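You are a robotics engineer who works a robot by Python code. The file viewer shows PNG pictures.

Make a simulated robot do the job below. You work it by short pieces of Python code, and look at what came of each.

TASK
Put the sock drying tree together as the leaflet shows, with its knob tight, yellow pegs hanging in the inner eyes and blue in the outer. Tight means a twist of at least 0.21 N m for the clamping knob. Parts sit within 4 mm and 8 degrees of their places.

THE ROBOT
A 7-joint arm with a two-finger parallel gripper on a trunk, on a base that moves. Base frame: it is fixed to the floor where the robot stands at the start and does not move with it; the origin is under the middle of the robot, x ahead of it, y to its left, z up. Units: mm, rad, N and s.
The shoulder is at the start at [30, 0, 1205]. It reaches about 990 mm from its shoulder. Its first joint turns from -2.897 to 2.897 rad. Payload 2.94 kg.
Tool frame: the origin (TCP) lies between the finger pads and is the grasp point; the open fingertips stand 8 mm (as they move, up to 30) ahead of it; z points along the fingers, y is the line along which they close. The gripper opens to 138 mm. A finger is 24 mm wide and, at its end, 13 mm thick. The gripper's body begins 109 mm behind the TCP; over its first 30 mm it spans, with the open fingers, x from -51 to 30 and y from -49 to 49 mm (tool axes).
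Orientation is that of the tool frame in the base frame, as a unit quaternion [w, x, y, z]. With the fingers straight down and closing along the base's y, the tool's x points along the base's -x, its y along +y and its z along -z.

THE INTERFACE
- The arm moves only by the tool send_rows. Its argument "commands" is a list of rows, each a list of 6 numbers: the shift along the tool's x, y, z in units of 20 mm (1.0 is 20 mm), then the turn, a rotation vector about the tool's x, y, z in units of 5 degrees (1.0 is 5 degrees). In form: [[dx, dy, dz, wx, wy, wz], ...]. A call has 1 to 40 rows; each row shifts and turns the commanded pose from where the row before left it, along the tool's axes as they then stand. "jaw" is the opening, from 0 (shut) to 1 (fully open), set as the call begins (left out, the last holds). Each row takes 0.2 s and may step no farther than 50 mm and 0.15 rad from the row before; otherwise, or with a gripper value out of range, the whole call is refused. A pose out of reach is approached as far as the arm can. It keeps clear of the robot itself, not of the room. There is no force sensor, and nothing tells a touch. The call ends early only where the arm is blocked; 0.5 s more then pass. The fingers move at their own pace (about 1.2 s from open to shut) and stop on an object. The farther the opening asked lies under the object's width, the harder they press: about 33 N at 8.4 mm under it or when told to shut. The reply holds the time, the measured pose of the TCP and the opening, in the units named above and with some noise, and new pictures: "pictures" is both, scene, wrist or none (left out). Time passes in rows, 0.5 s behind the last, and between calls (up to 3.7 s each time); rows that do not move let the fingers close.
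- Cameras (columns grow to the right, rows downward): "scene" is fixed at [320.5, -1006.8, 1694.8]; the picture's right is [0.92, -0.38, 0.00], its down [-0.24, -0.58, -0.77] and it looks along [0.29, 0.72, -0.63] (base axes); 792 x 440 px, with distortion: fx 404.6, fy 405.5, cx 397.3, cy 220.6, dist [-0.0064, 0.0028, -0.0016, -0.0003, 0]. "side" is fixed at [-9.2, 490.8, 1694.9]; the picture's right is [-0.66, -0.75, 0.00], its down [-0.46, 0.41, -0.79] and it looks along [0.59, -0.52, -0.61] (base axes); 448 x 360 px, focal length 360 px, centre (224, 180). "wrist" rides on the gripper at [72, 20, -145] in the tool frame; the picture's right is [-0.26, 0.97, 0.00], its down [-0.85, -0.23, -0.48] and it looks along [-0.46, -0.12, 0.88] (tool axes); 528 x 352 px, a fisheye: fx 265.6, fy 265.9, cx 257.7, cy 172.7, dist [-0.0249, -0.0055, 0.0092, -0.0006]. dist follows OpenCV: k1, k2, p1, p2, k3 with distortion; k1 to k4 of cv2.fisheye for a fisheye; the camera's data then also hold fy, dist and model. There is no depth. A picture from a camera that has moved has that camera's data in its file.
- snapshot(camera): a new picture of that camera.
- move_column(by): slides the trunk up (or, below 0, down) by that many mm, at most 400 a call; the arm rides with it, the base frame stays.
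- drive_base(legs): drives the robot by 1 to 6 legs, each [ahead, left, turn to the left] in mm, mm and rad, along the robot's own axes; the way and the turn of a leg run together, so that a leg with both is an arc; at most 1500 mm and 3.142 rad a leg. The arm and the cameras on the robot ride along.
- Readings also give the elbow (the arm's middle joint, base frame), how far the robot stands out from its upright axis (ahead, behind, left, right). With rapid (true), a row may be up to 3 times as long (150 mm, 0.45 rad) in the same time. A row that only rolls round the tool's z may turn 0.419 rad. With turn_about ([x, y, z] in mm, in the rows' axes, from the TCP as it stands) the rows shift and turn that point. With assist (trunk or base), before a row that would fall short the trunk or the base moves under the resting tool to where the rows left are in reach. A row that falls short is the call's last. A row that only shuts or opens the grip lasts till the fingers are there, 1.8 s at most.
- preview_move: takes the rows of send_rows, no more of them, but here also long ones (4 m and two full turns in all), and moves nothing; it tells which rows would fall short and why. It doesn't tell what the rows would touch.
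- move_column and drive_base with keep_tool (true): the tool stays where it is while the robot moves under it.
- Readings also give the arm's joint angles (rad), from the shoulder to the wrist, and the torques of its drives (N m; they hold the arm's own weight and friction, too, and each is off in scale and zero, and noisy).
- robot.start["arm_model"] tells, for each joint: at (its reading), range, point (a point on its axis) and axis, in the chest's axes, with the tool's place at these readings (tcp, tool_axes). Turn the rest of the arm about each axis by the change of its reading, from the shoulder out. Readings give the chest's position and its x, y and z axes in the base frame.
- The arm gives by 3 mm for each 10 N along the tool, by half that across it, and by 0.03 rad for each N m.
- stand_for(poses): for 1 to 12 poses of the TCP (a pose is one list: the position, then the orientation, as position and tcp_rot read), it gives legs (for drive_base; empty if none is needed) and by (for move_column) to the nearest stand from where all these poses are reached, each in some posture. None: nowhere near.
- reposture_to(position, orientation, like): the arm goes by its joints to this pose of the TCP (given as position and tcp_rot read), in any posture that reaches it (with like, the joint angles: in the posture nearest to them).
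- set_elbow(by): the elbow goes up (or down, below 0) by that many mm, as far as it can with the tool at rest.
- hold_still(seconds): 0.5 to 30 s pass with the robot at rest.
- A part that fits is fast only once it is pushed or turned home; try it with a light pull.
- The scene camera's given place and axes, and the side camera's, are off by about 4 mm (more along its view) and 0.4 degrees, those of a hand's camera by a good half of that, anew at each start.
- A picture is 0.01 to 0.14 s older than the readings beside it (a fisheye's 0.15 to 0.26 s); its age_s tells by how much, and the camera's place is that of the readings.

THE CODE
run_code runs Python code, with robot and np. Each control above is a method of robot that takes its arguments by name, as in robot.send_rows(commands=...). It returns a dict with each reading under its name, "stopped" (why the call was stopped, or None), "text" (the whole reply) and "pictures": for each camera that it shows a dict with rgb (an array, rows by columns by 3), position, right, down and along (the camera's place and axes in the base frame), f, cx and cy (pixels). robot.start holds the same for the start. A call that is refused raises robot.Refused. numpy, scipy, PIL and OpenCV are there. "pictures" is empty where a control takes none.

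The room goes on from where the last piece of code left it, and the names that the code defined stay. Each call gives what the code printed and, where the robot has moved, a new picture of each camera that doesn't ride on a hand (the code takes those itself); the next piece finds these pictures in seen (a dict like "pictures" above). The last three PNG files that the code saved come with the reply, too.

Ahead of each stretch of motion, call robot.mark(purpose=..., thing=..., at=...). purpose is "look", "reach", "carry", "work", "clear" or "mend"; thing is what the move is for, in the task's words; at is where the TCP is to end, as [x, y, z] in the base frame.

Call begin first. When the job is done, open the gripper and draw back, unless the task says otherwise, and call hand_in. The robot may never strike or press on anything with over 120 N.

Request:
begin()

```text
The code runs in /workdir/runs/start0.
time_s: 0.0
position: [370.1, -323.0, 1275.2]
tcp_rot: [-0.001, 0.0, 1.0, 0.0]
opening: 138.0
joint angles: [0.749, 0.237, -0.012, 1.429, 0.003, 1.475, -0.761]
joint torques: [0.6, -12.75, 0.38, -8.91, -0.11, -0.04, 0.02]
elbow: [116.9, -77.2, 1547.3]
trunk travel left (down, up): [-425.0, 29.0]
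robot x, y, heading: [0.5, 0.5, -0.002]
stands out: [422.0, 283.0, 283.0, 416.0]
chest position: [-0.8, -0.2, 1205.2]
chest axes: [[1.0, 0.0, 0.0], [0.0, 1.0, 0.0], [0.0, 0.0, 1.0]]
at 0 s; pictures: scene, side
```

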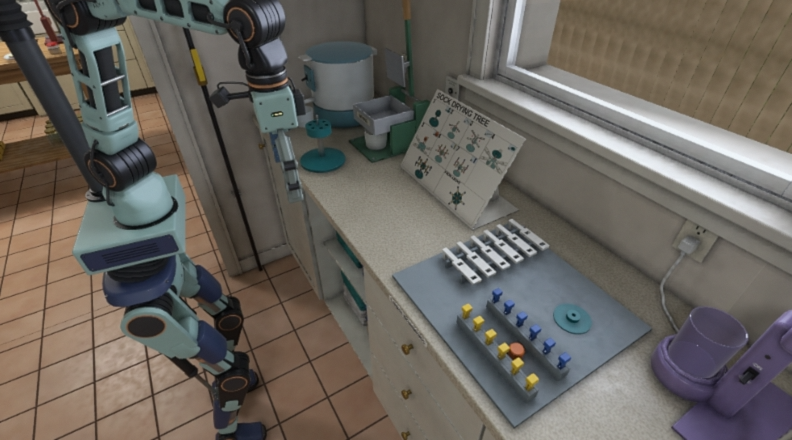

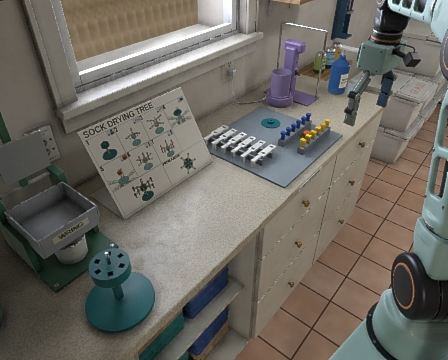

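```python
import numpy as np, cv2, json
from PIL import Image
print(robot.start.keys())
print(robot.start['text'])
print(robot.start['arm_model'])
for k,v in robot.start['pictures'].items():
    print(k,{a:(b if a!='rgb' else b.shape) for a,b in v.items()})
def save(rgb,name,box=None,s=1):
    im=Image.fromarray(np.asarray(rgb).astype(np.uint8))
    if box: im=im.crop(box)
    if s!=1: im=im.resize((int(im.width*s),int(im.height*s)),Image.LANCZOS)
    im.save(name)
w=robot.snapshot(camera='wrist')
print(w.keys(), w['text'])
for k,v in w['pictures'].items():
    print(k,{a:(b if a!='rgb' else b.shape) for a,b in v.items()})
save(w['pictures']['wrist']['rgb'],'w.png',s=2)
save(robot.start['pictures']['scene']['rgb'],'a.png',(390,80,540,235),6)
save(robot.start['pictures']['side']['rgb'],'b.png',(70,80,220,225),6)
```

```text
dict_keys(['stopped', 'text', 'time_s', 'position', 'tcp_rot', 'opening', 'joint angles', 'joint torques', 'elbow', 'trunk travel left (down, up)', 'robot x, y, heading', 'stands out', 'chest position', 'chest axes', 'pictures', 'arm_model'])
time_s: 0.0
position: [370.1, -323.0, 1275.2]
tcp_rot: [-0.001, 0.0, 1.0, 0.0]
opening: 138.0
joint angles: [0.749, 0.237, -0.012, 1.429, 0.003, 1.475, -0.761]
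joint torques: [0.6, -12.75, 0.38, -8.91, -0.11, -0.04, 0.02]
elbow: [116.9, -77.2, 1547.3]
trunk travel left (down, up): [-425.0, 29.0]
robot x, y, heading: [0.5, 0.5, -0.002]
stands out: [422.0, 283.0, 283.0, 416.0]
chest position: [-0.8, -0.2, 1205.2]
chest axes: [[1.0, 0.0, 0.0], [0.0, 1.0, 0.0], [0.0, 0.0, 1.0]]
{'at': [0.74822, 0.23702, -0.01274, 1.42977, 0.00297, 1.4748, -0.76079], 'range': [[-2.86234, 2.86234], [-1.46608, 2.05949], [-2.56563, 2.56563], [0.03491, 2.56563], [-2.86234, 2.86234], [-2.00713, 2.00713], [-3.00197, 3.00197]], 'point': [[30.0, 0.0, -140.0], [30.0, 0.0, 0.0], [48.6, -17.3, 105.0], [116.0, -80.5, 341.9], [199.2, -159.5, 365.2], [370.8, -322.9, 342.4], [370.8, -322.9, 272.4]], 'axis': [[0.0, 0.0, -1.0], [0.6803, 0.7329, 0.0], [0.1721, -0.1598, 0.972], [0.6893, 0.7244, -0.003], [0.7209, -0.6864, -0.0958], [0.6895, 0.7242, -0.0001], [0.0, -0.0001, -1.0]], 'slides': [False, False, False, False, False, False, False], 'tcp': [370.8, -322.9, 70.4], 'tool_axes': [[-1.0, 0.0, 0.0], [0.0, 1.0, -0.0001], [0.0, -0.0001, -1.0]]}
scene {'position': array([  320.5, -1006.8,  1694.8]), 'right': array([ 0.9248, -0.3805,  0.    ]), 'down': array([-0.2405, -0.5845, -0.7749]), 'along': array([ 0.2949,  0.7166, -0.6321]), 'f': 404.6, 'cx': 397.3, 'cy': 220.6, 'fy': 405.5, 'dist': array([-0.0064,  0.0028, -0.0016, -0.0003,  0.    ]), 'model': 'radial', 'age_s': 0.107, 'rgb': (440, 792, 3)}
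wrist {'position': array([ 299.2, -302.2, 1419.2]), 'right': array([ 0.2618,  0.9651, -0.0013]), 'down': array([ 0.8485, -0.2296,  0.4768]), 'along': array([ 0.4599, -0.1259, -0.879 ]), 'f': 265.6, 'cx': 257.7, 'cy': 172.7, 'fy': 265.9, 'dist': array([-0.0249, -0.0055,  0.0092, -0.0006]), 'model': 'fisheye', 'age_s': 0.211, 'rgb': (352, 528, 3)}
side {'position': array([  -9.2,  490.8, 1694.9]), 'right': array([-0.6612, -0.7502,  0.    ]), 'down': array([-0.4604,  0.4058, -0.7896]), 'along': array([ 0.5923, -0.5221, -0.6137]), 'f': 359.9, 'cx': 224.0, 'cy': 180.0, 'age_s': 0.083, 'rgb': (360, 448, 3)}
dict_keys(['stopped', 'text', 'taken', 'pictures']) taken
wrist {'position': array([ 299.2, -302.2, 1419.2]), 'right': array([ 0.2618,  0.9651, -0.0013]), 'down': array([ 0.8485, -0.2296,  0.4768]), 'along': array([ 0.4599, -0.1259, -0.879 ]), 'f': 265.6, 'cx': 257.7, 'cy': 172.7, 'fy': 265.9, 'dist': array([-0.0249, -0.0055,  0.0092, -0.0006]), 'model': 'fisheye', 'age_s': 0.211, 'rgb': (352, 528, 3)}
at 0 s; pictures: w.png, a.png, b.png
```

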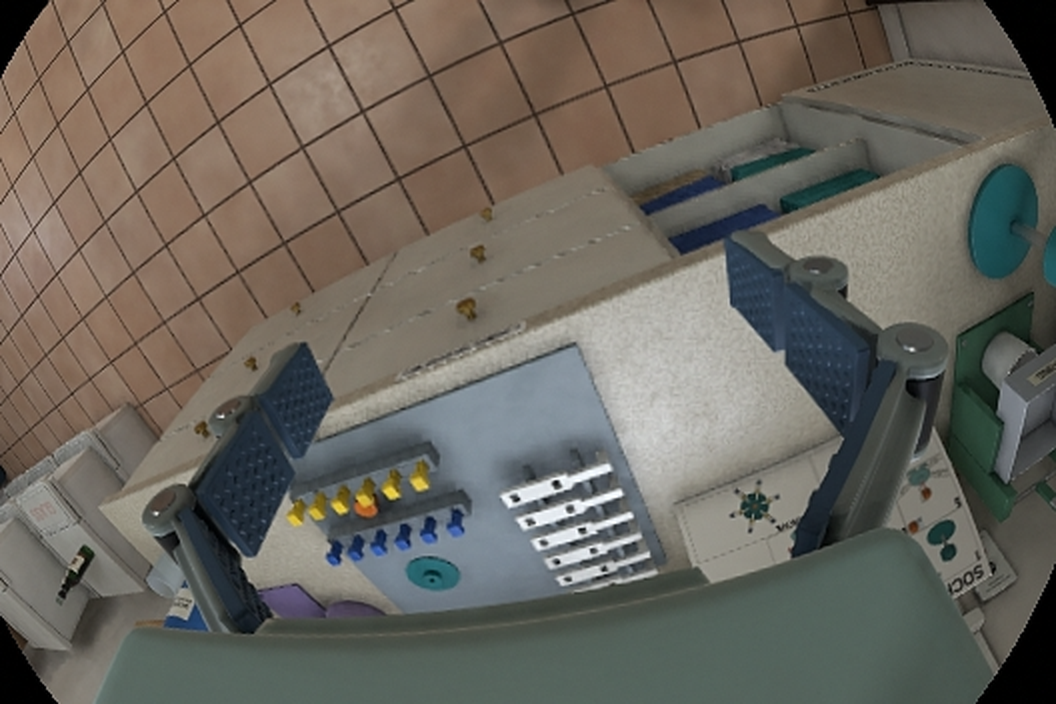

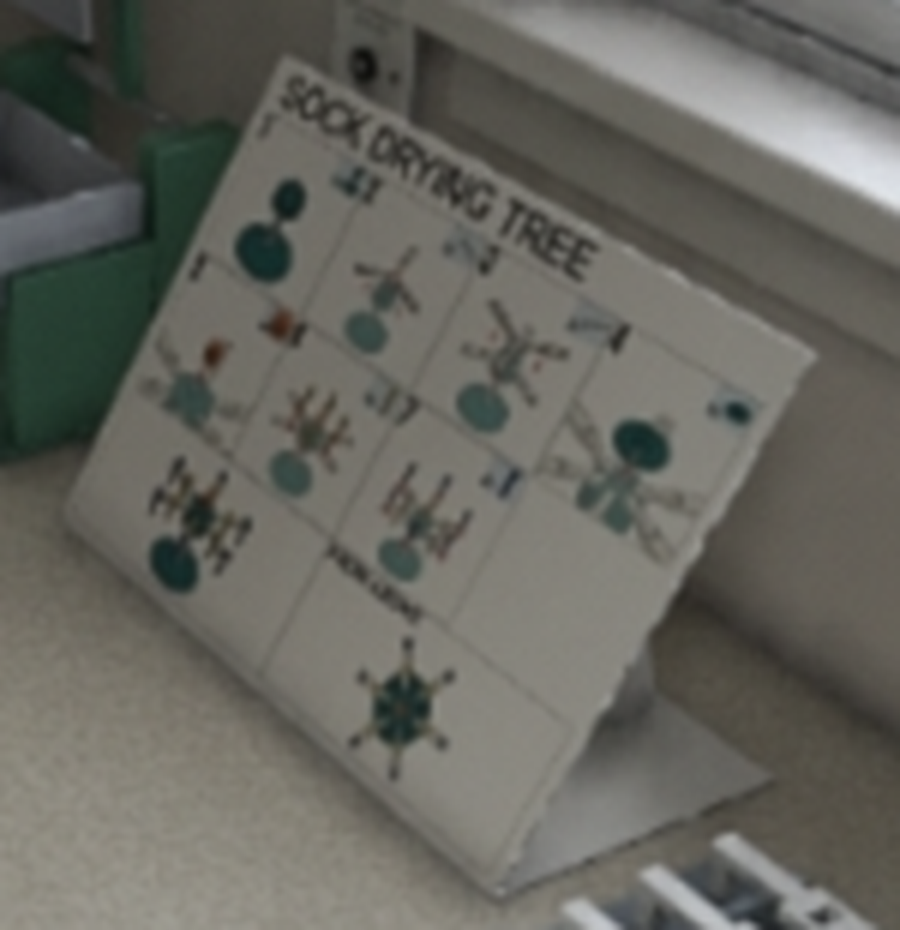

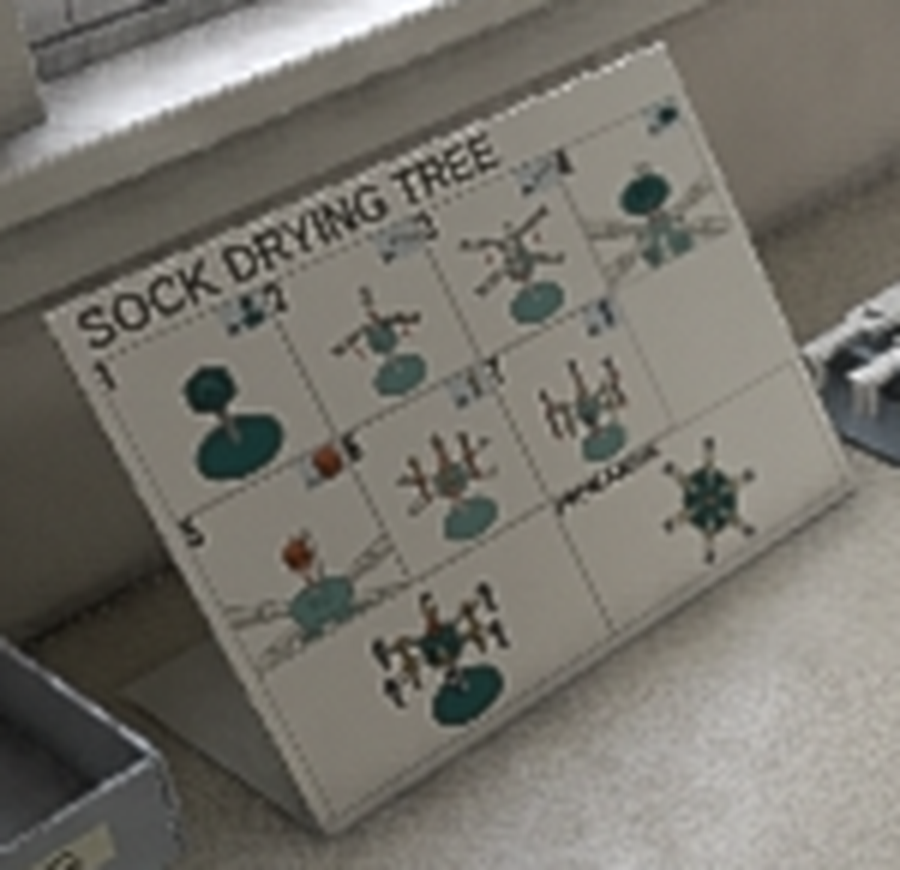

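```python
from scipy.spatial.transform import Rotation as Rot
from scipy.optimize import least_squares
def q2R(q): return Rot.from_quat([q[1],q[2],q[3],q[0]]).as_matrix()
def R2q(R):
    q=Rot.from_matrix(R).as_quat(); return [float(q[3]),float(q[0]),float(q[1]),float(q[2])]
def camR(c):
    M=np.array([c['right'],c['down'],c['along']],float)
    u,s,vt=np.linalg.svd(M); return u@vt
def proj(c,P):
    P=np.atleast_2d(np.asarray(P,float)); X=(P-c['position'])@camR(c).T
    fx=c['f']; fy=c.get('fy',fx); m=c.get('model')
    if m=='fisheye':
        r=np.hypot(X[:,0],X[:,1]); th=np.arctan2(r,X[:,2]); k=c['dist']
        td=th*(1+k[0]*th**2+k[1]*th**4+k[2]*th**6+k[3]*th**8)
        x=X[:,0]/np.maximum(r,1e-9)*td; y=X[:,1]/np.maximum(r,1e-9)*td
    else:
        x=X[:,0]/X[:,2]; y=X[:,1]/X[:,2]
        if m=='radial':
            k1,k2,p1,p2,k3=c['dist']; r2=x*x+y*y; g=1+k1*r2+k2*r2**2+k3*r2**3
            x,y=x*g+2*p1*x*y+p2*(r2+2*x*x), y*g+p1*(r2+2*y*y)+2*p2*x*y
    return np.stack([fx*x+c['cx'],fy*y+c['cy']],1)
def ray(c,uv):
    uv=np.atleast_2d(np.asarray(uv,float)); fx=c['f']; fy=c.get('fy',fx); m=c.get('model')
    x=(uv[:,0]-c['cx'])/fx; y=(uv[:,1]-c['cy'])/fy
    if m=='fisheye':
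        td=np.hypot(x,y); th=td.copy(); k=c['dist']
        for i in range(20): th=td/(1+k[0]*th**2+k[1]*th**4+k[2]*th**6+k[3]*th**8)
        s=np.sin(th)/np.maximum(td,1e-9); d=np.stack([x*s,y*s,np.cos(th)],1)
    else:
        if m=='radial':
            k1,k2,p1,p2,k3=c['dist']; x0,y0=x.copy(),y.copy()
            for i in range(10):
                r2=x*x+y*y; g=1+k1*r2+k2*r2**2+k3*r2**3
                x,y=(x0-2*p1*x*y-p2*(r2+2*x*x))/g,(y0-p1*(r2+2*y*y)-2*p2*x*y)/g
        d=np.stack([x,y,np.ones_like(x)],1); d/=np.linalg.norm(d,axis=1,keepdims=True)
    return d@camR(c)
def onz(c,uv,z):
    d=ray(c,uv); t=(z-c['position'][2])/d[:,2]; return (c['position']+d*t[:,None]).squeeze()
def tri(*obs):
    A=np.zeros((3,3)); b=np.zeros(3)
    for c,uv in obs:
        d=ray(c,uv)[0]; M=np.eye(3)-np.outer(d,d); A+=M; b+=M@c['position']
    P=np.linalg.solve(A,b)
    return P,[np.round(proj(c,P)[0]-uv,2).tolist() for c,uv in obs]
def avg(cam,n=8):
    L=[robot.snapshot(camera=cam)['pictures'][cam] for i in range(n)]
    c=dict(L[-1]); c['rgb']=np.mean([l['rgb'].astype(float) for l in L],0)
    for k in ('position','right','down','along'): c[k]=np.mean([l[k] for l in L],0)
    return c
def crop(c,name,box,s,grid=10,pts=None,gain=1.0,lines=None):
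    rgb=c['rgb'] if isinstance(c,dict) else c
    x0,y0,x1,y1=box
    im=np.clip(np.asarray(rgb,float)*gain,0,255).astype(np.uint8)
    M=np.array([[s,0,-(x0-0.5)*s-0.5],[0,s,-(y0-0.5)*s-0.5]],float)
    out=cv2.warpAffine(im,M,(int((x1-x0)*s),int((y1-y0)*s)),flags=cv2.INTER_CUBIC)
    T=lambda u,v:(int(round((u-x0+0.5)*s-0.5)),int(round((v-y0+0.5)*s-0.5)))
    if grid:
        for u in range(int(np.ceil(x0/grid))*grid,x1,grid):
            a=T(u,y0)[0]; cv2.line(out,(a,0),(a,8),(255,255,0),1); cv2.putText(out,str(u),(a-12,20),0,0.38,(255,255,0),1)
            for v in range(int(np.ceil(y0/grid))*grid,y1,grid): cv2.circle(out,T(u,v),1,(255,0,255),-1)
        for v in range(int(np.ceil(y0/grid))*grid,y1,grid):
            a=T(x0,v)[1]; cv2.line(out,(0,a),(8,a),(255,255,0),1); cv2.putText(out,str(v),(10,a+4),0,0.38,(255,255,0),1)
    if lines is not None:
        for l in lines:
            cv2.polylines(out,[np.array([T(*p) for p in l],np.int32)],False,(255,0,0),1,cv2.LINE_AA)
    if pts is not None:
        for p in np.atleast_2d(pts): cv2.drawMarker(out,T(*p),(255,0,0),cv2.MARKER_CROSS,9,1)
    if name: Image.fromarray(out).save(name)
    return out
S0=avg('scene',12); D0=avg('side',12); W0=avg('wrist',12)
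crop(S0,'a.png',(430,210,610,410),5.5)
crop(D0,'b.png',(70,230,170,345),9)
crop(D0,'c.png',(195,100,350,195),7)
print(robot.snapshot(camera='side')['text'])
```

```text
taken
at 0 s; pictures: a.png, b.png, c.png
```

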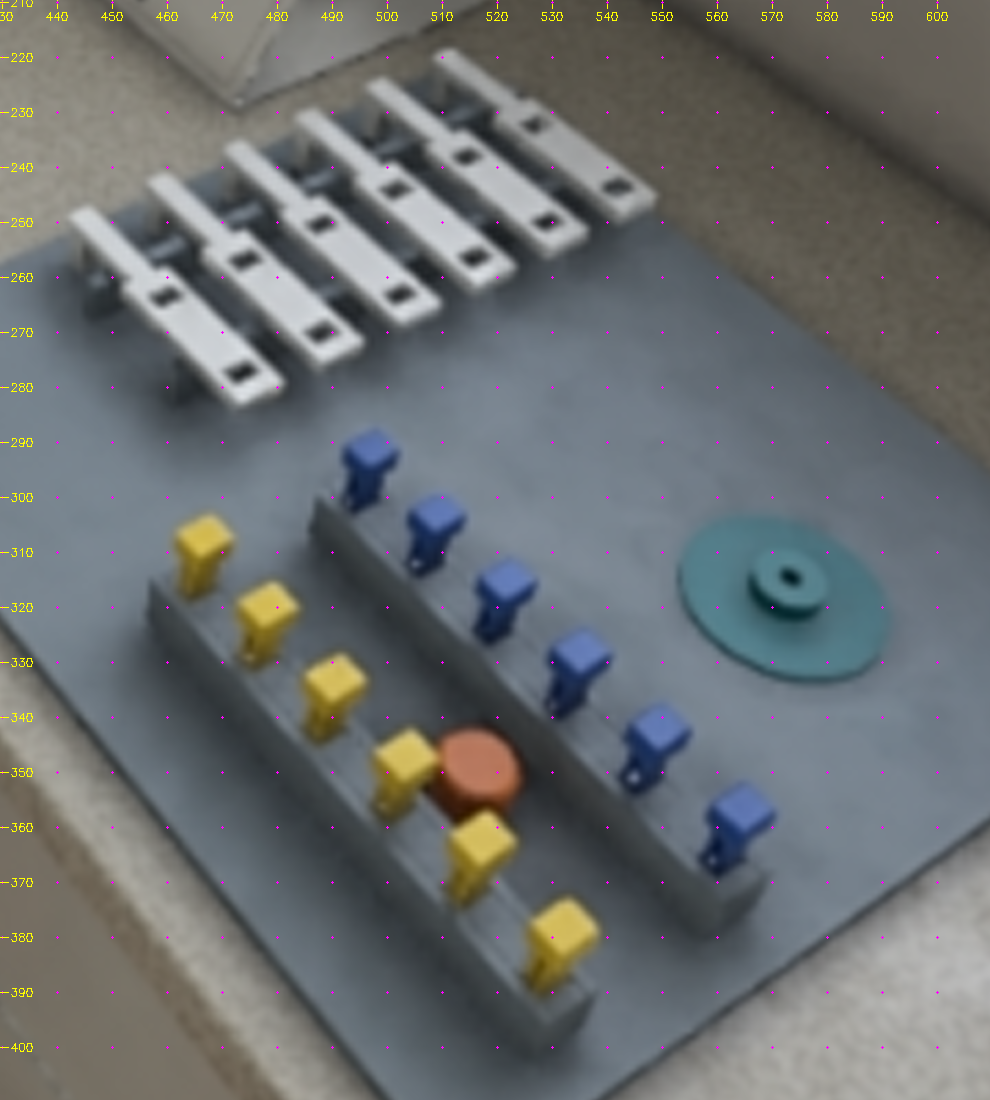

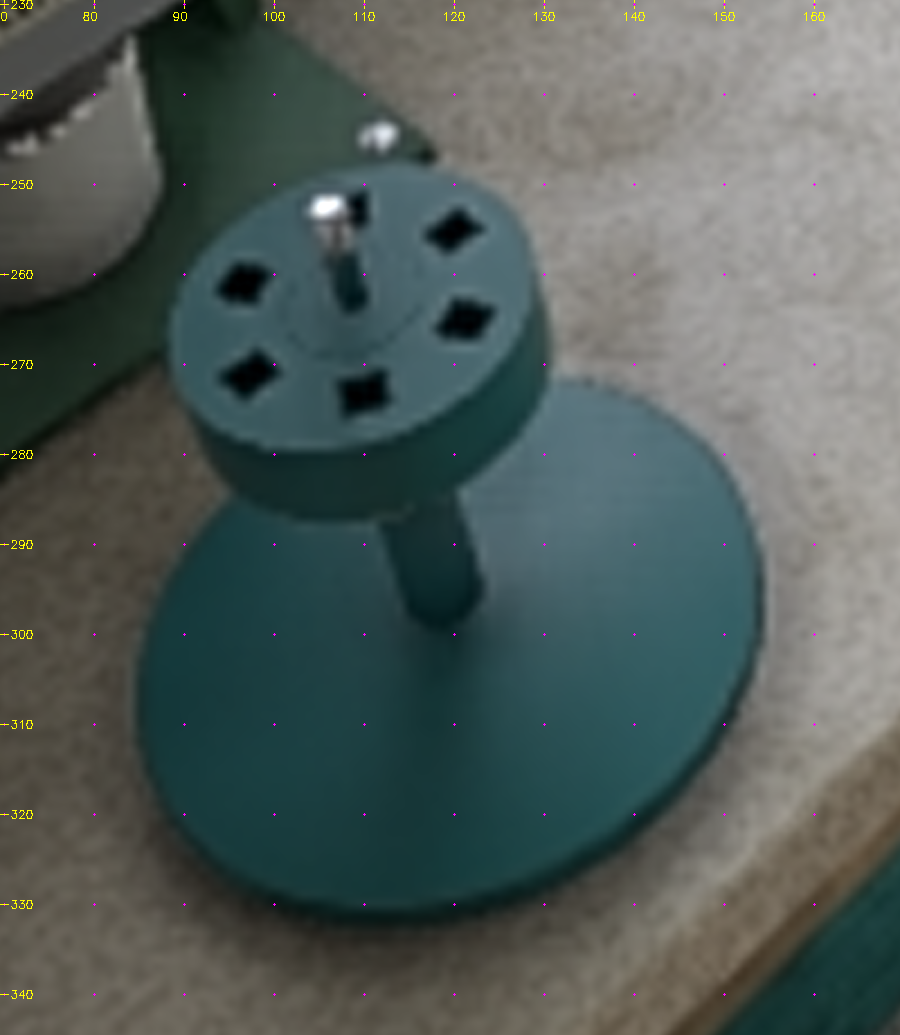

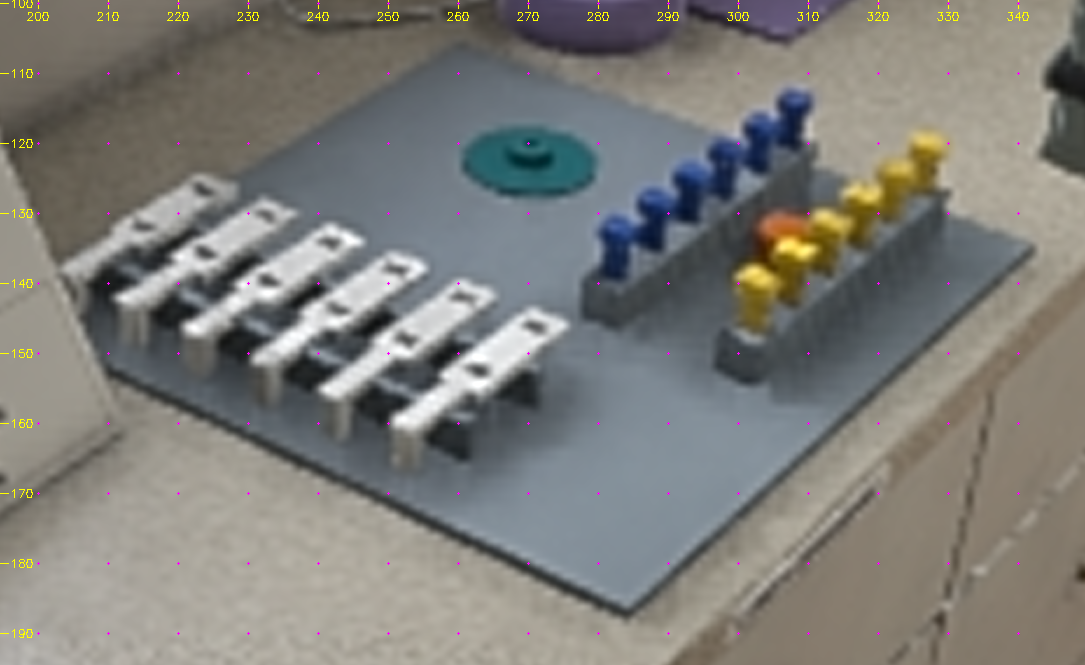

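```python
pairs={'matFL':((392,274.5),(284,187)),'matFR':((514,428),(342,135)),'matBR':((651,329),(260,106)),
'cap hole':((573.3,314.6),(270.5,120)),
'y0':((466.7,307),(302.3,138.8)),'y5':((532.3,377.5),(327,119.5)),
'b0':((497,291),(282.7,131.5)),'b5':((564.5,356),(308,113.3)),
'knob':((515.5,349),(306.5,132.5)),
'arm0 outer':((473.3,277.2),(271,146.2)),'arm0 inner':((459.7,263.3),(263,152.5)),
'arm5 outer':((541.8,243.5),(223.5,126.5)),'arm5 inner':((526.8,232.2),(214.7,132)),
'leafTL':((437.3,89),(77.5,132.3)),'leafTR':((526,139.3),(180.7,86.7)),'leafBR':((473,228.5),(212.5,161.5)),'leafBL':((400.7,166.5),(125,219)),
}
PT={}
for k,(a,b) in pairs.items():
    P,e=tri((S0,np.array(a)),(D0,np.array(b))); PT[k]=P; print(k,P.round(1),e)
crop(S0,'a.png',(285,105,360,180),12)
def rectify(c,TL,TR,BL,W=1200):
    ex=TR-TL; ey=BL-TL; H=int(W*np.linalg.norm(ey)/np.linalg.norm(ex))
    u,v=np.meshgrid(np.linspace(-.02,1.02,W),np.linspace(-.02,1.02,H))
    P=TL+u[...,None]*ex+v[...,None]*ey
    uv=proj(c,P.reshape(-1,3)).reshape(H,W,2).astype(np.float32)
    return cv2.remap(np.asarray(c['rgb'],np.float32),uv[...,0],uv[...,1],cv2.INTER_CUBIC)
save(np.clip(rectify(D0,PT['leafTL'],PT['leafTR'],PT['leafBL'])*1.5,0,255),'b.png')
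save(np.clip(rectify(S0,PT['leafTL'],PT['leafTR'],PT['leafBL'])*1.5,0,255),'c.png')
```

```text
matFL [ 588.7 -314.5  903. ] [[-0.51, 0.48], [-0.39, -0.37]]
matFR [ 658.5 -771.2  901.3] [[-0.07, 0.07], [-0.03, -0.03]]
matBR [1084.  -706.   902.3] [[-0.5, 0.57], [-0.2, -0.3]]
cap hole [ 930.1 -612.7  921.1] [[-0.44, 0.51], [-0.21, -0.28]]
y0 [ 687.6 -526.5  967.3] [[0.0, -0.0], [0.0, 0.0]]
y5 [ 717.3 -725.3  968.7] [[-0.26, 0.28], [-0.13, -0.13]]
b0 [ 776.2 -512.9  967. ] [[-0.24, 0.28], [-0.14, -0.17]]
b5 [ 806.3 -711.5  967.9] [[-0.34, 0.37], [-0.15, -0.18]]
knob [ 749.1 -639.2  924.9] [[-0.09, 0.1], [-0.05, -0.05]]
arm0 outer [ 762.9 -432.6  938.7] [[-0.45, 0.51], [-0.29, -0.33]]
arm0 inner [ 753.9 -377.2  939. ] [[-0.7, 0.79], [-0.47, -0.55]]
arm5 outer [1002.1 -396.2  938.8] [[-0.46, 0.59], [-0.26, -0.4]]
arm5 inner [ 993.5 -340.   937.7] [[-0.48, 0.63], [-0.3, -0.45]]
leafTL [ 967.   205.5 1160.2] [[-0.46, 0.96], [-0.63, -1.07]]
leafTR [1029.4 -212.9 1161.1] [[-0.53, 0.91], [-0.34, -0.7]]
leafBR [ 883.3 -232.1  899.4] [[-1.15, 1.42], [-0.84, -1.14]]
leafBL [820.6 180.9 898.5] [[-0.56, 0.75], [-0.66, -0.87]]
at 0 s; pictures: a.png, b.png, c.png
```

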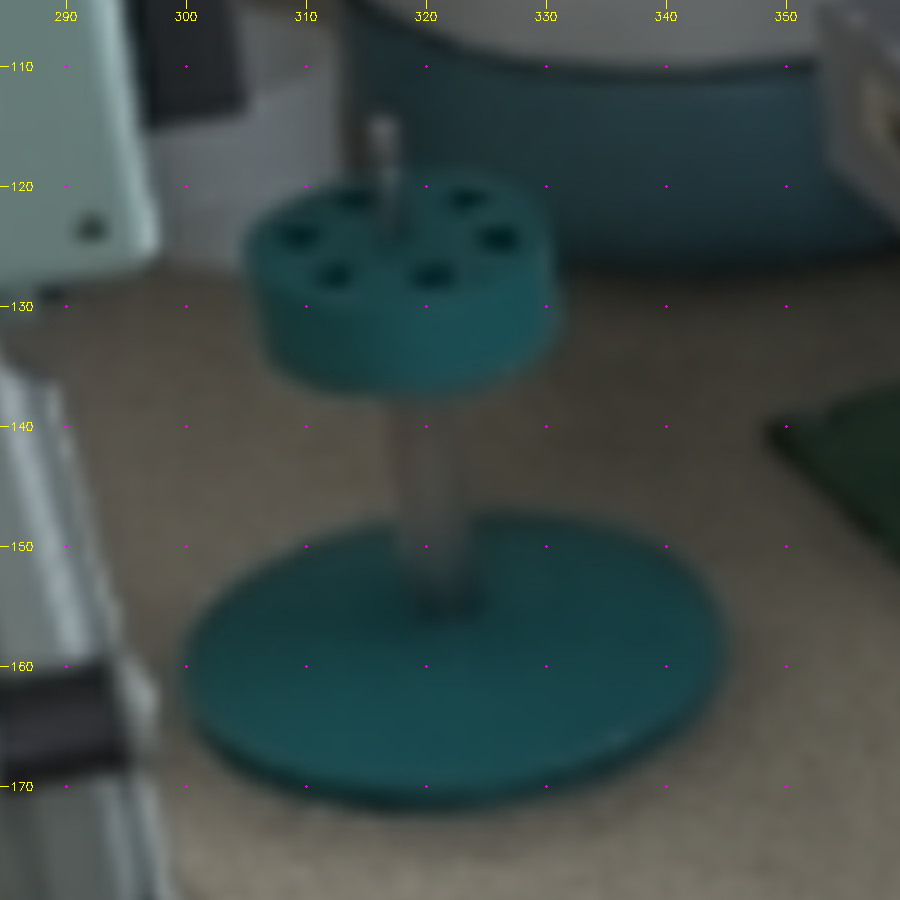

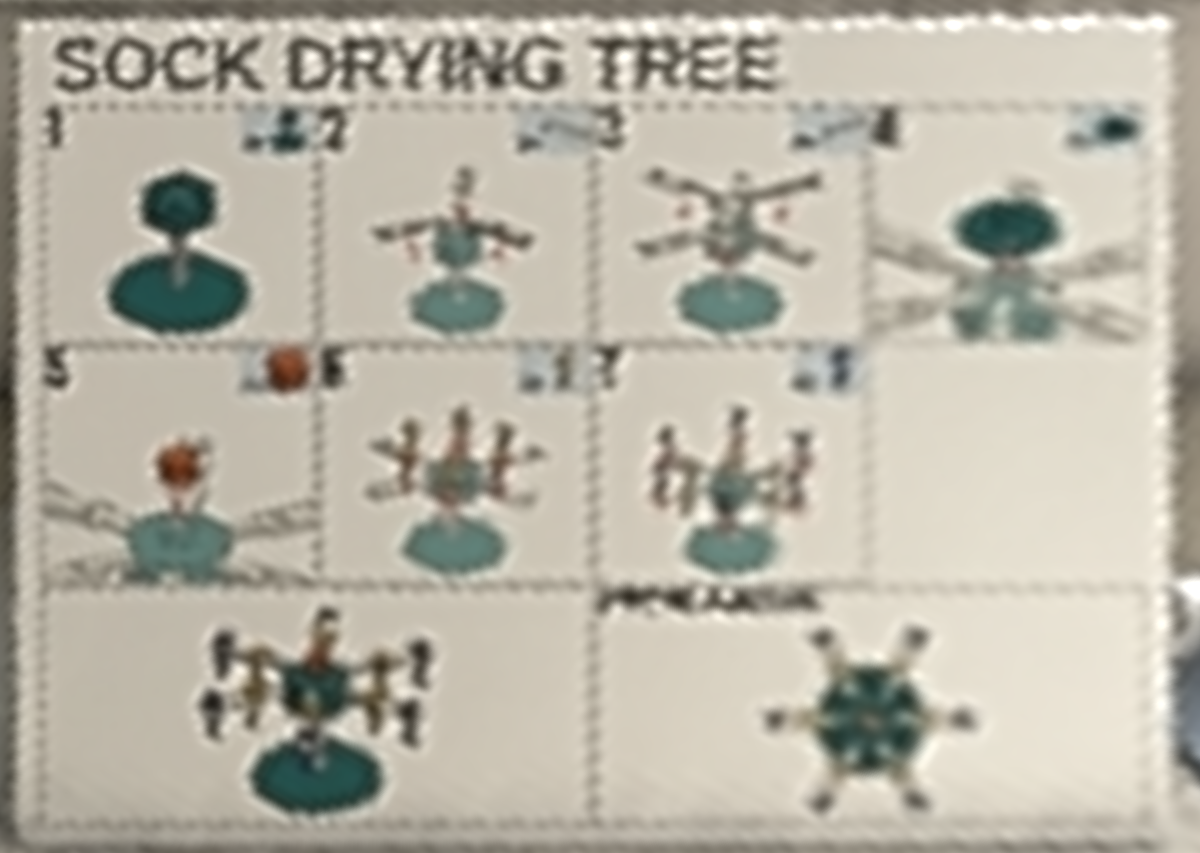

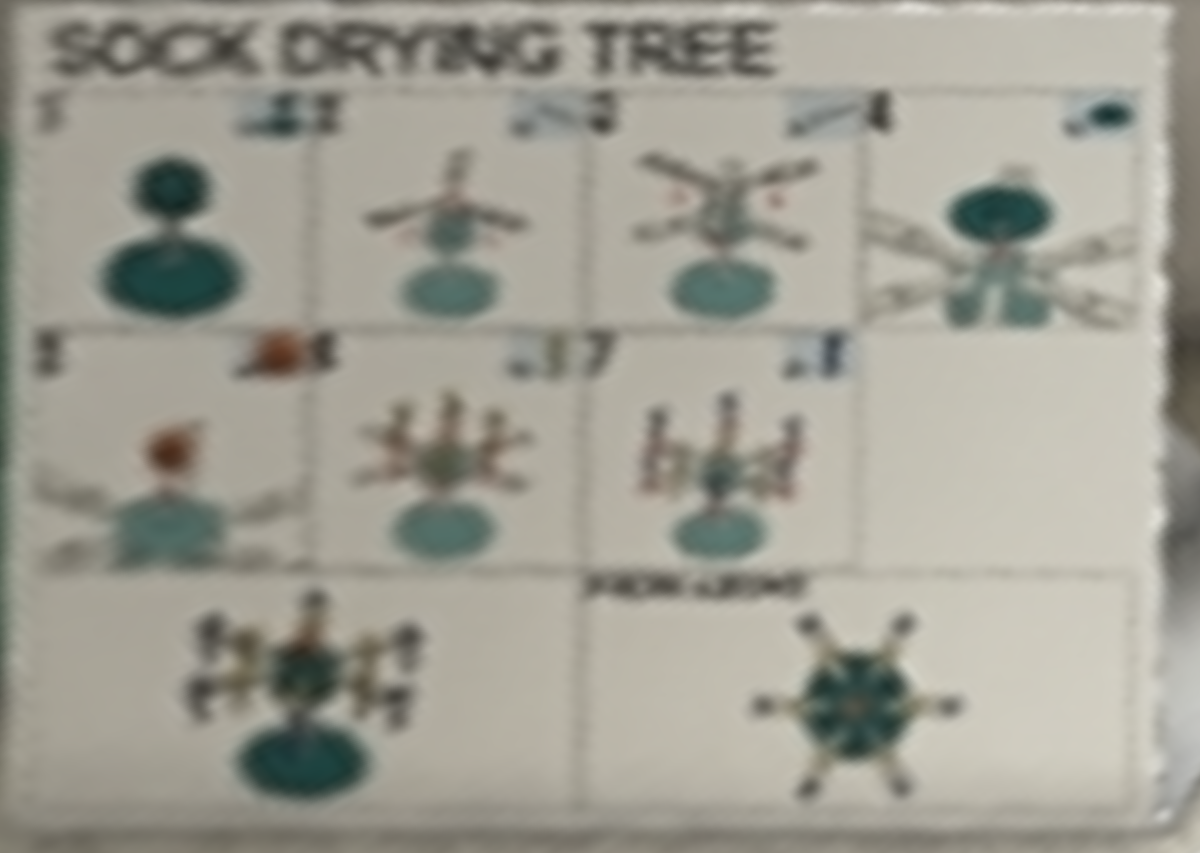

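```python
P,e=tri((S0,np.array([316.5,114.8])),(D0,np.array([106,252.5]))); print('stud top',P,e)
dh=[(120,255),(121.2,265),(110,273.2),(97.3,271.2),(96.7,261),(108,252.8)]
sh=[(320.6,127.5),(312.3,127.5),(309.3,124.2),(314.3,121.2),(323.2,121),(326,124.5)]
for i in range(6):
    for j in range(6):
        P,e=tri((S0,np.array(sh[j])),(D0,np.array(dh[i])))
        if i==j: print(i,j,P.round(1),e)
print('base centre',onz(D0,(119.5,300),908), onz(S0,(322,158.5),908))
print('base rim',onz(D0,[(154.3,295),(85,308),(110,330.3),(130,271.5)],908))
# counter edge
print(onz(D0,[(270,210),(200,277),(160,317),(345,138),(370,115)],900))
print(onz(S0,[(340,235),(390,291),(440,352),(480,403)],900))
crop(D0,'a.png',(0,0,448,360),2.6,grid=20)
crop(S0,'b.png',(150,0,792,440),2,grid=20)
```

```text
stud top [ 564.08943119  336.40394574 1081.13086819] [[-0.56, 0.72], [-0.9, -1.13]]
0 0 [ 567.4  306.8 1046.2] [[-0.48, 0.59], [-0.73, -0.9]]
1 1 [ 540.3  318.8 1045.6] [[-0.54, 0.64], [-0.83, -1.0]]
2 2 [ 536.3  348.5 1045.5] [[-0.53, 0.64], [-0.85, -1.03]]
3 3 [ 559.3  367.  1045.2] [[-0.39, 0.49], [-0.64, -0.79]]
4 4 [ 588.6  355.1 1045.1] [[-0.56, 0.73], [-0.91, -1.13]]
5 5 [ 591.7  324.4 1045.6] [[-0.37, 0.48], [-0.58, -0.72]]
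base centre [556.82791209 339.19337582 908.        ] [565.07542822 336.71680801 908.        ]
base rim [[511.71231743 266.23542532 908.        ]
 [592.47944843 413.36593992 908.        ]
 [499.17461853 394.88707362 908.        ]
 [616.868574   275.36025965 908.        ]]
[[  539.94537479  -192.54234973   900.        ]
 [  483.54296324   141.97605608   900.        ]
 [  455.65479341   287.1640958    900.        ]
 [  636.62327981  -761.50223125   900.        ]
 [  677.94048095 -1027.32697158   900.        ]]
[[ 507.67270795 -103.43738596  900.        ]
 [ 565.53568753 -362.15418466  900.        ]
 [ 603.38941385 -569.28159971  900.        ]
 [ 624.76976564 -703.58262933  900.        ]]
at 0 s; pictures: a.png, b.png
```

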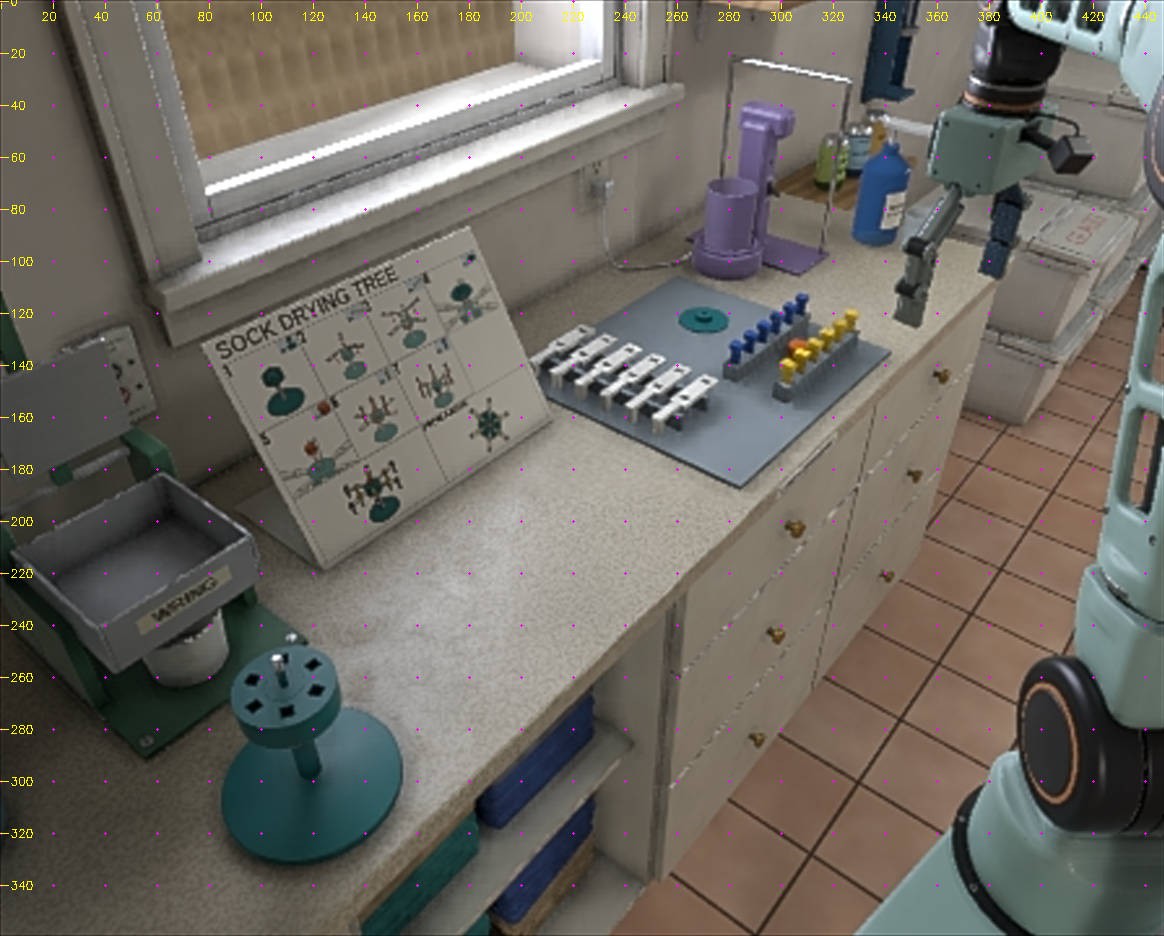

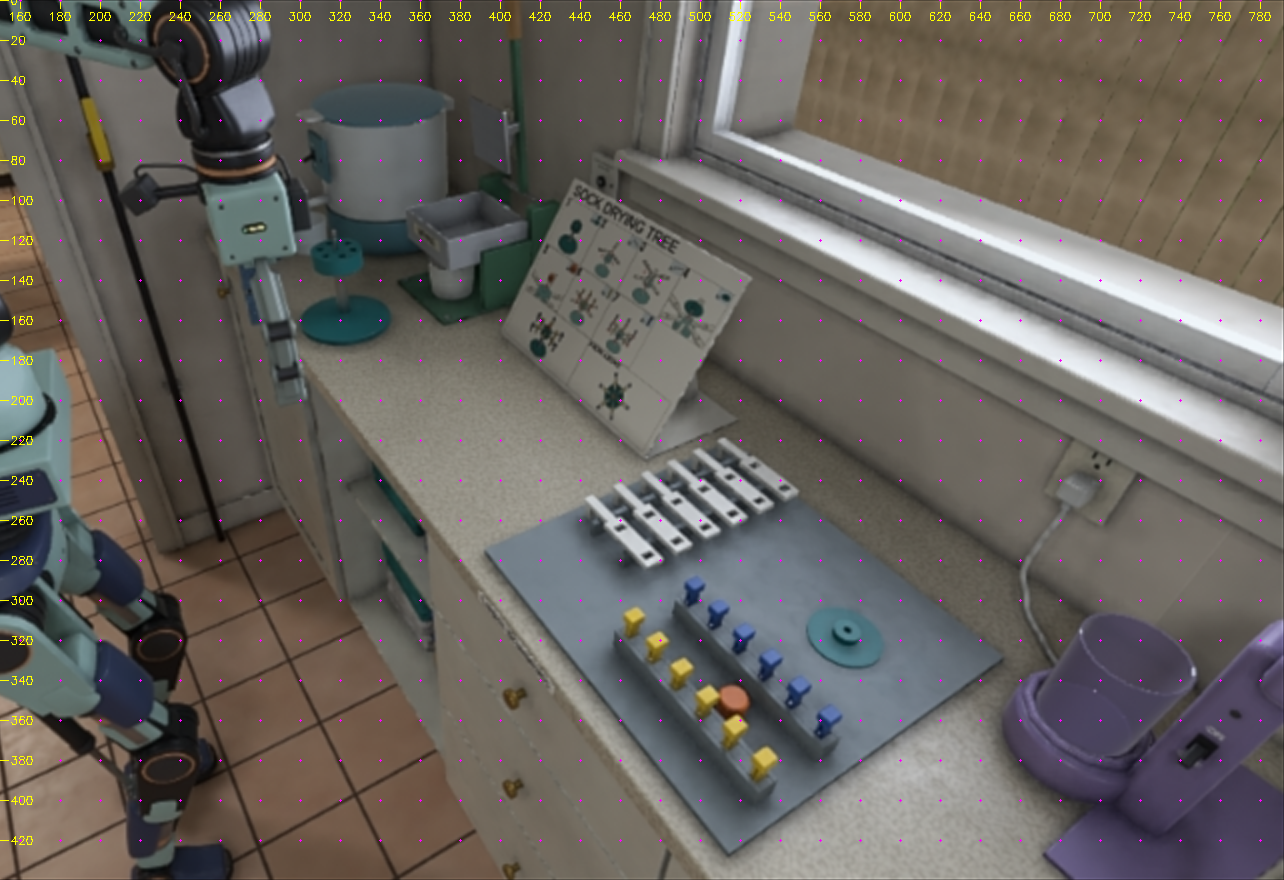

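```python
TH=np.radians(8.7)
U=np.array([np.cos(TH),np.sin(TH),0]); V=np.array([-np.sin(TH),np.cos(TH),0]); Z=np.array([0,0,1.])
def Rdown(az,tilt=0):
    # az: azimuth (deg) of the tool's x axis (camera side); fingers down; tilt about the tool's y
    a=np.radians(az); x=np.array([np.cos(a),np.sin(a),0]); z=-Z; y=np.cross(z,x)
    return np.stack([x,y,z],1)@Rot.from_euler('y',tilt,degrees=True).as_matrix()
def pose(p,R): return [float(a) for a in p]+R2q(R)
arm=lambda i: PT['arm0 inner']+(PT['arm5 inner']-PT['arm0 inner'])*i/5
def sf(name,L):
    try:
        r=robot.stand_for(poses=L); print(name,r['text'] if isinstance(r,dict) else r)
    except robot.Refused as e: print(name,'refused',e)
st=np.array([564,336,1060.])
for i in range(6): sf('arm%d'%i,[pose(arm(i),Rdown(-81.3))])
for i in range(6): sf('arm%d+stand'%i,[pose(arm(i),Rdown(-81.3)),pose(st,Rdown(-81.3))])
sf('cap',[pose(PT['cap hole'],Rdown(180))])
sf('cap+st',[pose(PT['cap hole'],Rdown(180)),pose(st,Rdown(-81.3))])
sf('b5+st',[pose(PT['b5'],Rdown(180)),pose(st,Rdown(-81.3))])
sf('y0+st',[pose(PT['y0'],Rdown(180)),pose(st,Rdown(-81.3))])
sf('all',[pose(PT['b5'],Rdown(180)),pose(PT['cap hole'],Rdown(180)),pose(arm(5),Rdown(-81.3)),pose([660,-100,1060],Rdown(-81.3))])
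```

```text
arm0 legs: [[225.0, -150.0, 0.0]]
by: 0.0
arm1 legs: [[225.0, -225.0, 0.0]]
by: 0.0
arm2 legs: [[225.0, -300.0, 0.0]]
by: 0.0
arm3 legs: [[225.0, -300.0, 0.0]]
by: 0.0
arm4 legs: None
by: None
arm5 legs: None
by: None
arm0+stand legs: [[225.0, -75.0, 0.0]]
by: 0.0
arm1+stand legs: [[225.0, -150.0, 0.0]]
by: 0.0
arm2+stand legs: [[225.0, -150.0, 0.0]]
by: 0.0
arm3+stand legs: [[225.0, -150.0, 0.0]]
by: 0.0
arm4+stand legs: None
by: None
arm5+stand legs: None
by: None
cap legs: [[300.0, -675.0, 0.0]]
by: 0.0
cap+st legs: None
by: None
b5+st legs: None
by: None
y0+st legs: [[225.0, -150.0, 0.0]]
by: 0.0
all legs: None
by: None
at 0 s; pictures: scene, side
```

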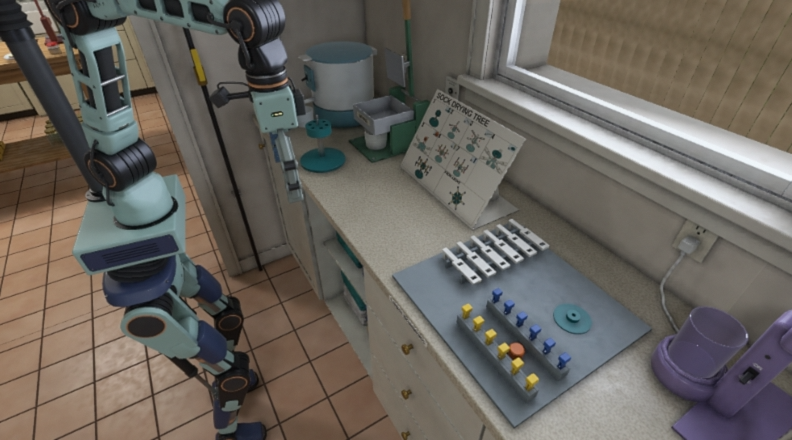

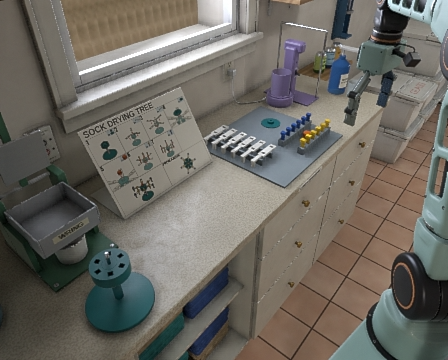

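```python
O=np.array([511.,0,0])
def uvz(P): P=np.asarray(P,float); return np.stack([(P-O)@U,(P-O)@V,P[...,2]],-1)
def xyz(u,v,z): return O+u*U+v*V+z*Z
crop(S0,'a.png',(370,270,470,440),6)
crop(D0,'b.png',(240,130,380,300),6)
for n,a,b in [('knob1',(405.5,349),(306.3,203.3)),('knob2',(405.5,394),(299.5,244.3))]:
    P,e=tri((S0,np.array(a)),(D0,np.array(b))); print(n,P.round(1),uvz(P).round(1),e)
crop(S0,'c.png',(340,70,440,170),8)
AM=robot.start['arm_model']
def fk(q):
    T=np.eye(4); T[:3,:3]=np.array(AM['tool_axes']).T; T[:3,3]=AM['tcp']
    for i in range(6,-1,-1):
        a=np.array(AM['axis'][i]); a/=np.linalg.norm(a); p=np.array(AM['point'][i])
        R=Rot.from_rotvec(a*(q[i]-AM['at'][i])).as_matrix(); M=np.eye(4); M[:3,:3]=R; M[:3,3]=p-R@p
        T=M@T
    return T
print(fk(np.zeros(7)).round(2))
for k,v in PT.items(): print(k,uvz(v).round(1))
```

```text
knob1 [ 571.9 -449.4  758.6] [  -7.7 -453.4  758.6] [[-0.47, 0.42], [-0.33, -0.27]]
knob2 [ 572.  -451.7  523.1] [  -8.  -455.8  523.1] [[-1.12, 0.96], [-0.82, -0.63]]
[[ 1.0000e+00  0.0000e+00 -0.0000e+00  3.0020e+01]
 [-0.0000e+00  1.0000e+00  0.0000e+00  2.0000e-02]
 [ 0.0000e+00 -0.0000e+00  1.0000e+00  9.8202e+02]
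 [ 0.0000e+00  0.0000e+00  0.0000e+00  1.0000e+00]]
matFL [  29.2 -322.6  903. ]
matFR [  29.1 -784.6  901.3]
matBR [ 459.6 -784.5  902.3]
cap hole [ 321.6 -669.1  921.1]
y0 [  94.9 -547.2  967.3]
y5 [  94.2 -748.1  968.7]
b0 [ 184.5 -547.1  967. ]
b5 [ 184.3 -748.   967.9]
knob [ 138.7 -667.9  924.9]
arm0 outer [ 183.6 -465.7  938.7]
arm0 inner [ 183.1 -409.6  939. ]
arm5 outer [ 425.5 -465.9  938.8]
arm5 inner [ 425.5 -409.1  937.7]
leafTL [ 481.8  134.1 1160.2]
leafTR [ 480.3 -288.9 1161.1]
leafBR [ 332.9 -285.7  899.4]
leafBL [333.4 132.  898.5]
at 0 s; pictures: a.png, b.png, c.png
```

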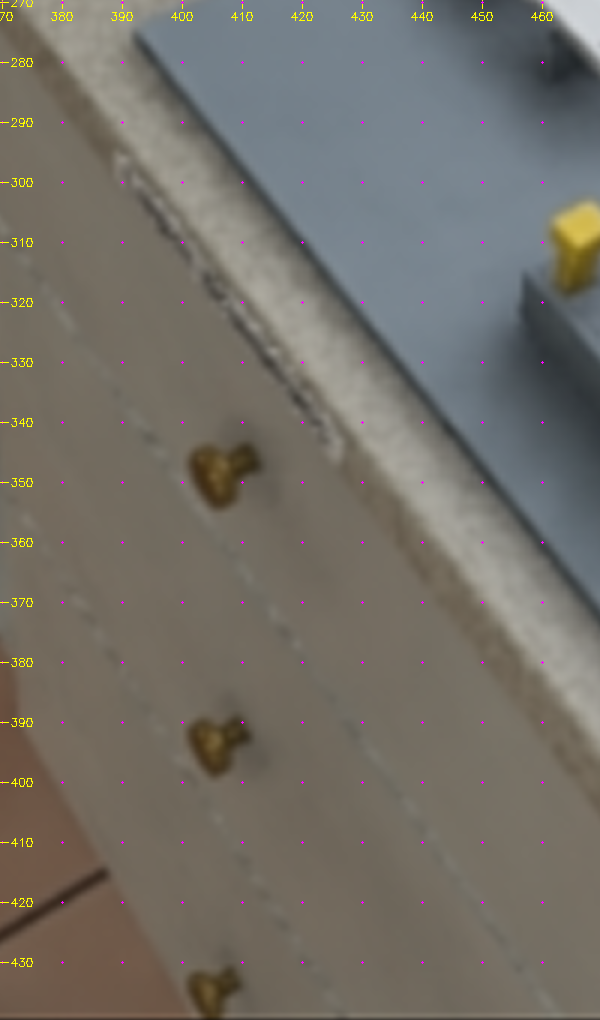

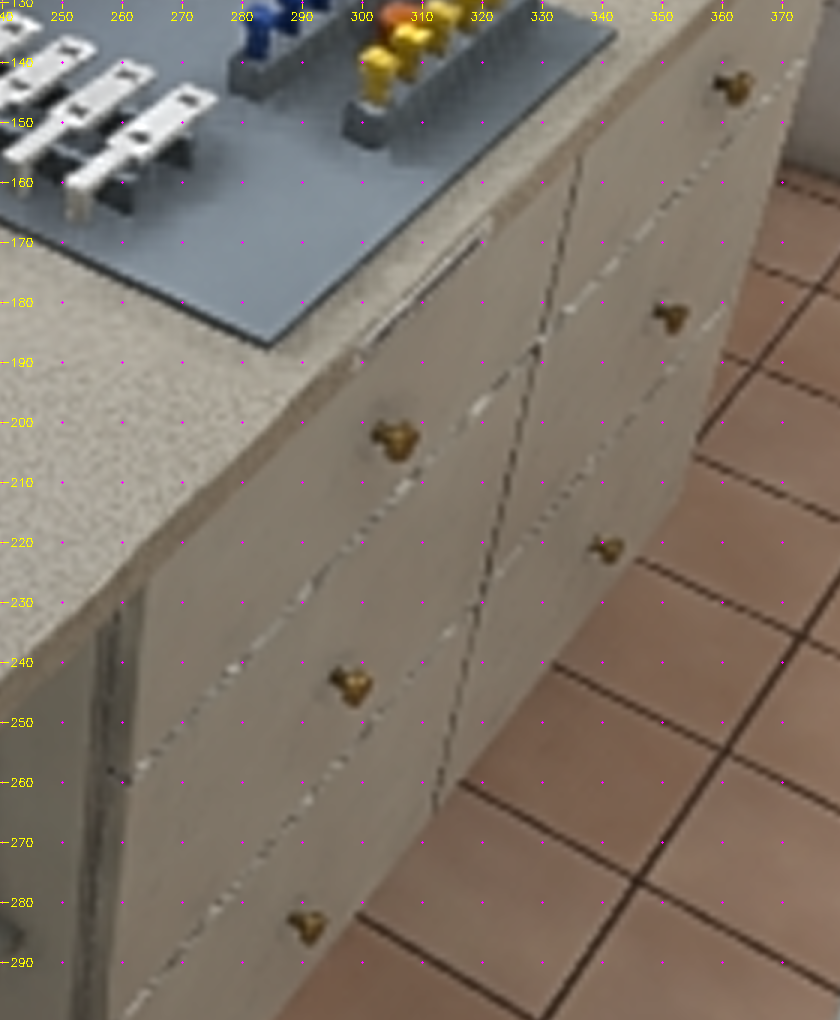

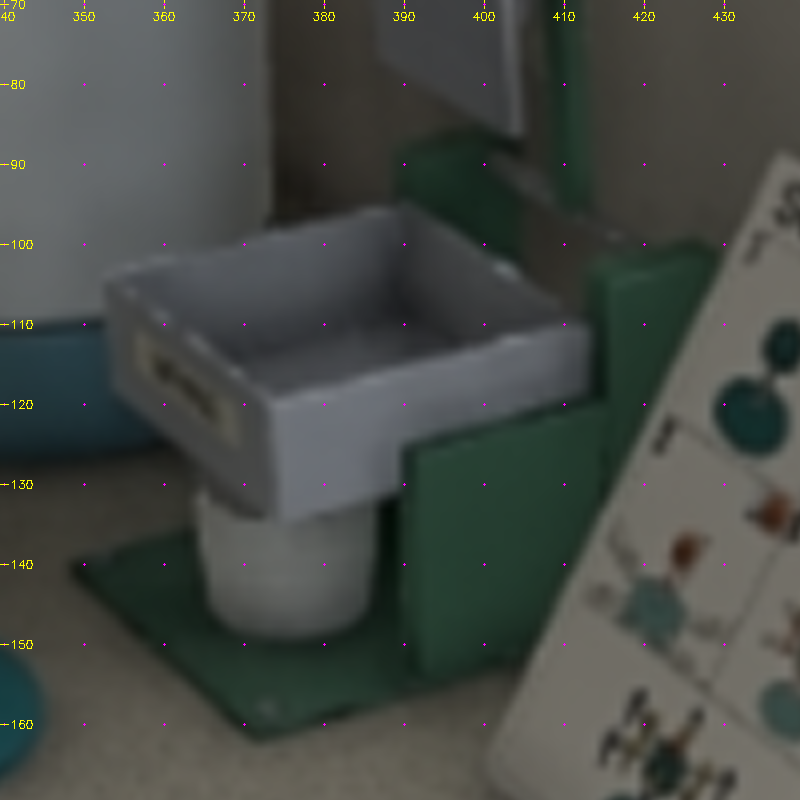

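```python
crop(D0,'a.png',(0,170,130,300),7)
for n,a,b in [('tray FR',(374,119.5),(99,207)),('tray FL',(353,104.5),(44,246)),('tray BR',(412.5,110),(63,182)),('bolt',(373,157.8),(111.5,244.5))]:
    P,e=tri((S0,np.array(a)),(D0,np.array(b))); print(n,P.round(1),uvz(P).round(1),e, np.hypot(*(P-st)[:2]))
print(uvz(st))
print(uvz(onz(S0,[(390,287),(440,347),(470,386)],900)))
```

```text
tray FR [ 751.4  270.1 1054.7] [ 278.5  230.6 1054.7] [[-1.17, 1.79], [-1.66, -2.31]] 198.64048174350705
tray FL [ 721.   429.8 1049.1] [ 272.6  393.1 1049.1] [[-1.57, 2.44], [-2.76, -3.7]] 182.9002134626657
tray BR [ 917.2  299.1 1053.3] [ 446.8  234.2 1053.3] [[-0.56, 1.0], [-0.82, -1.22]] 355.1582100782592
bolt [742.7 266.5 906.8] [269.4 228.4 906.8] [[-0.5, 0.64], [-0.66, -0.83]] 191.7797258036594
[ 103.2138116   324.11712249 1060.        ]
[[   5.93273402 -354.57550297  900.        ]
 [  12.68101312 -566.31993914  900.        ]
 [  11.70785484 -674.02388428  900.        ]]
at 0 s; pictures: a.png
```

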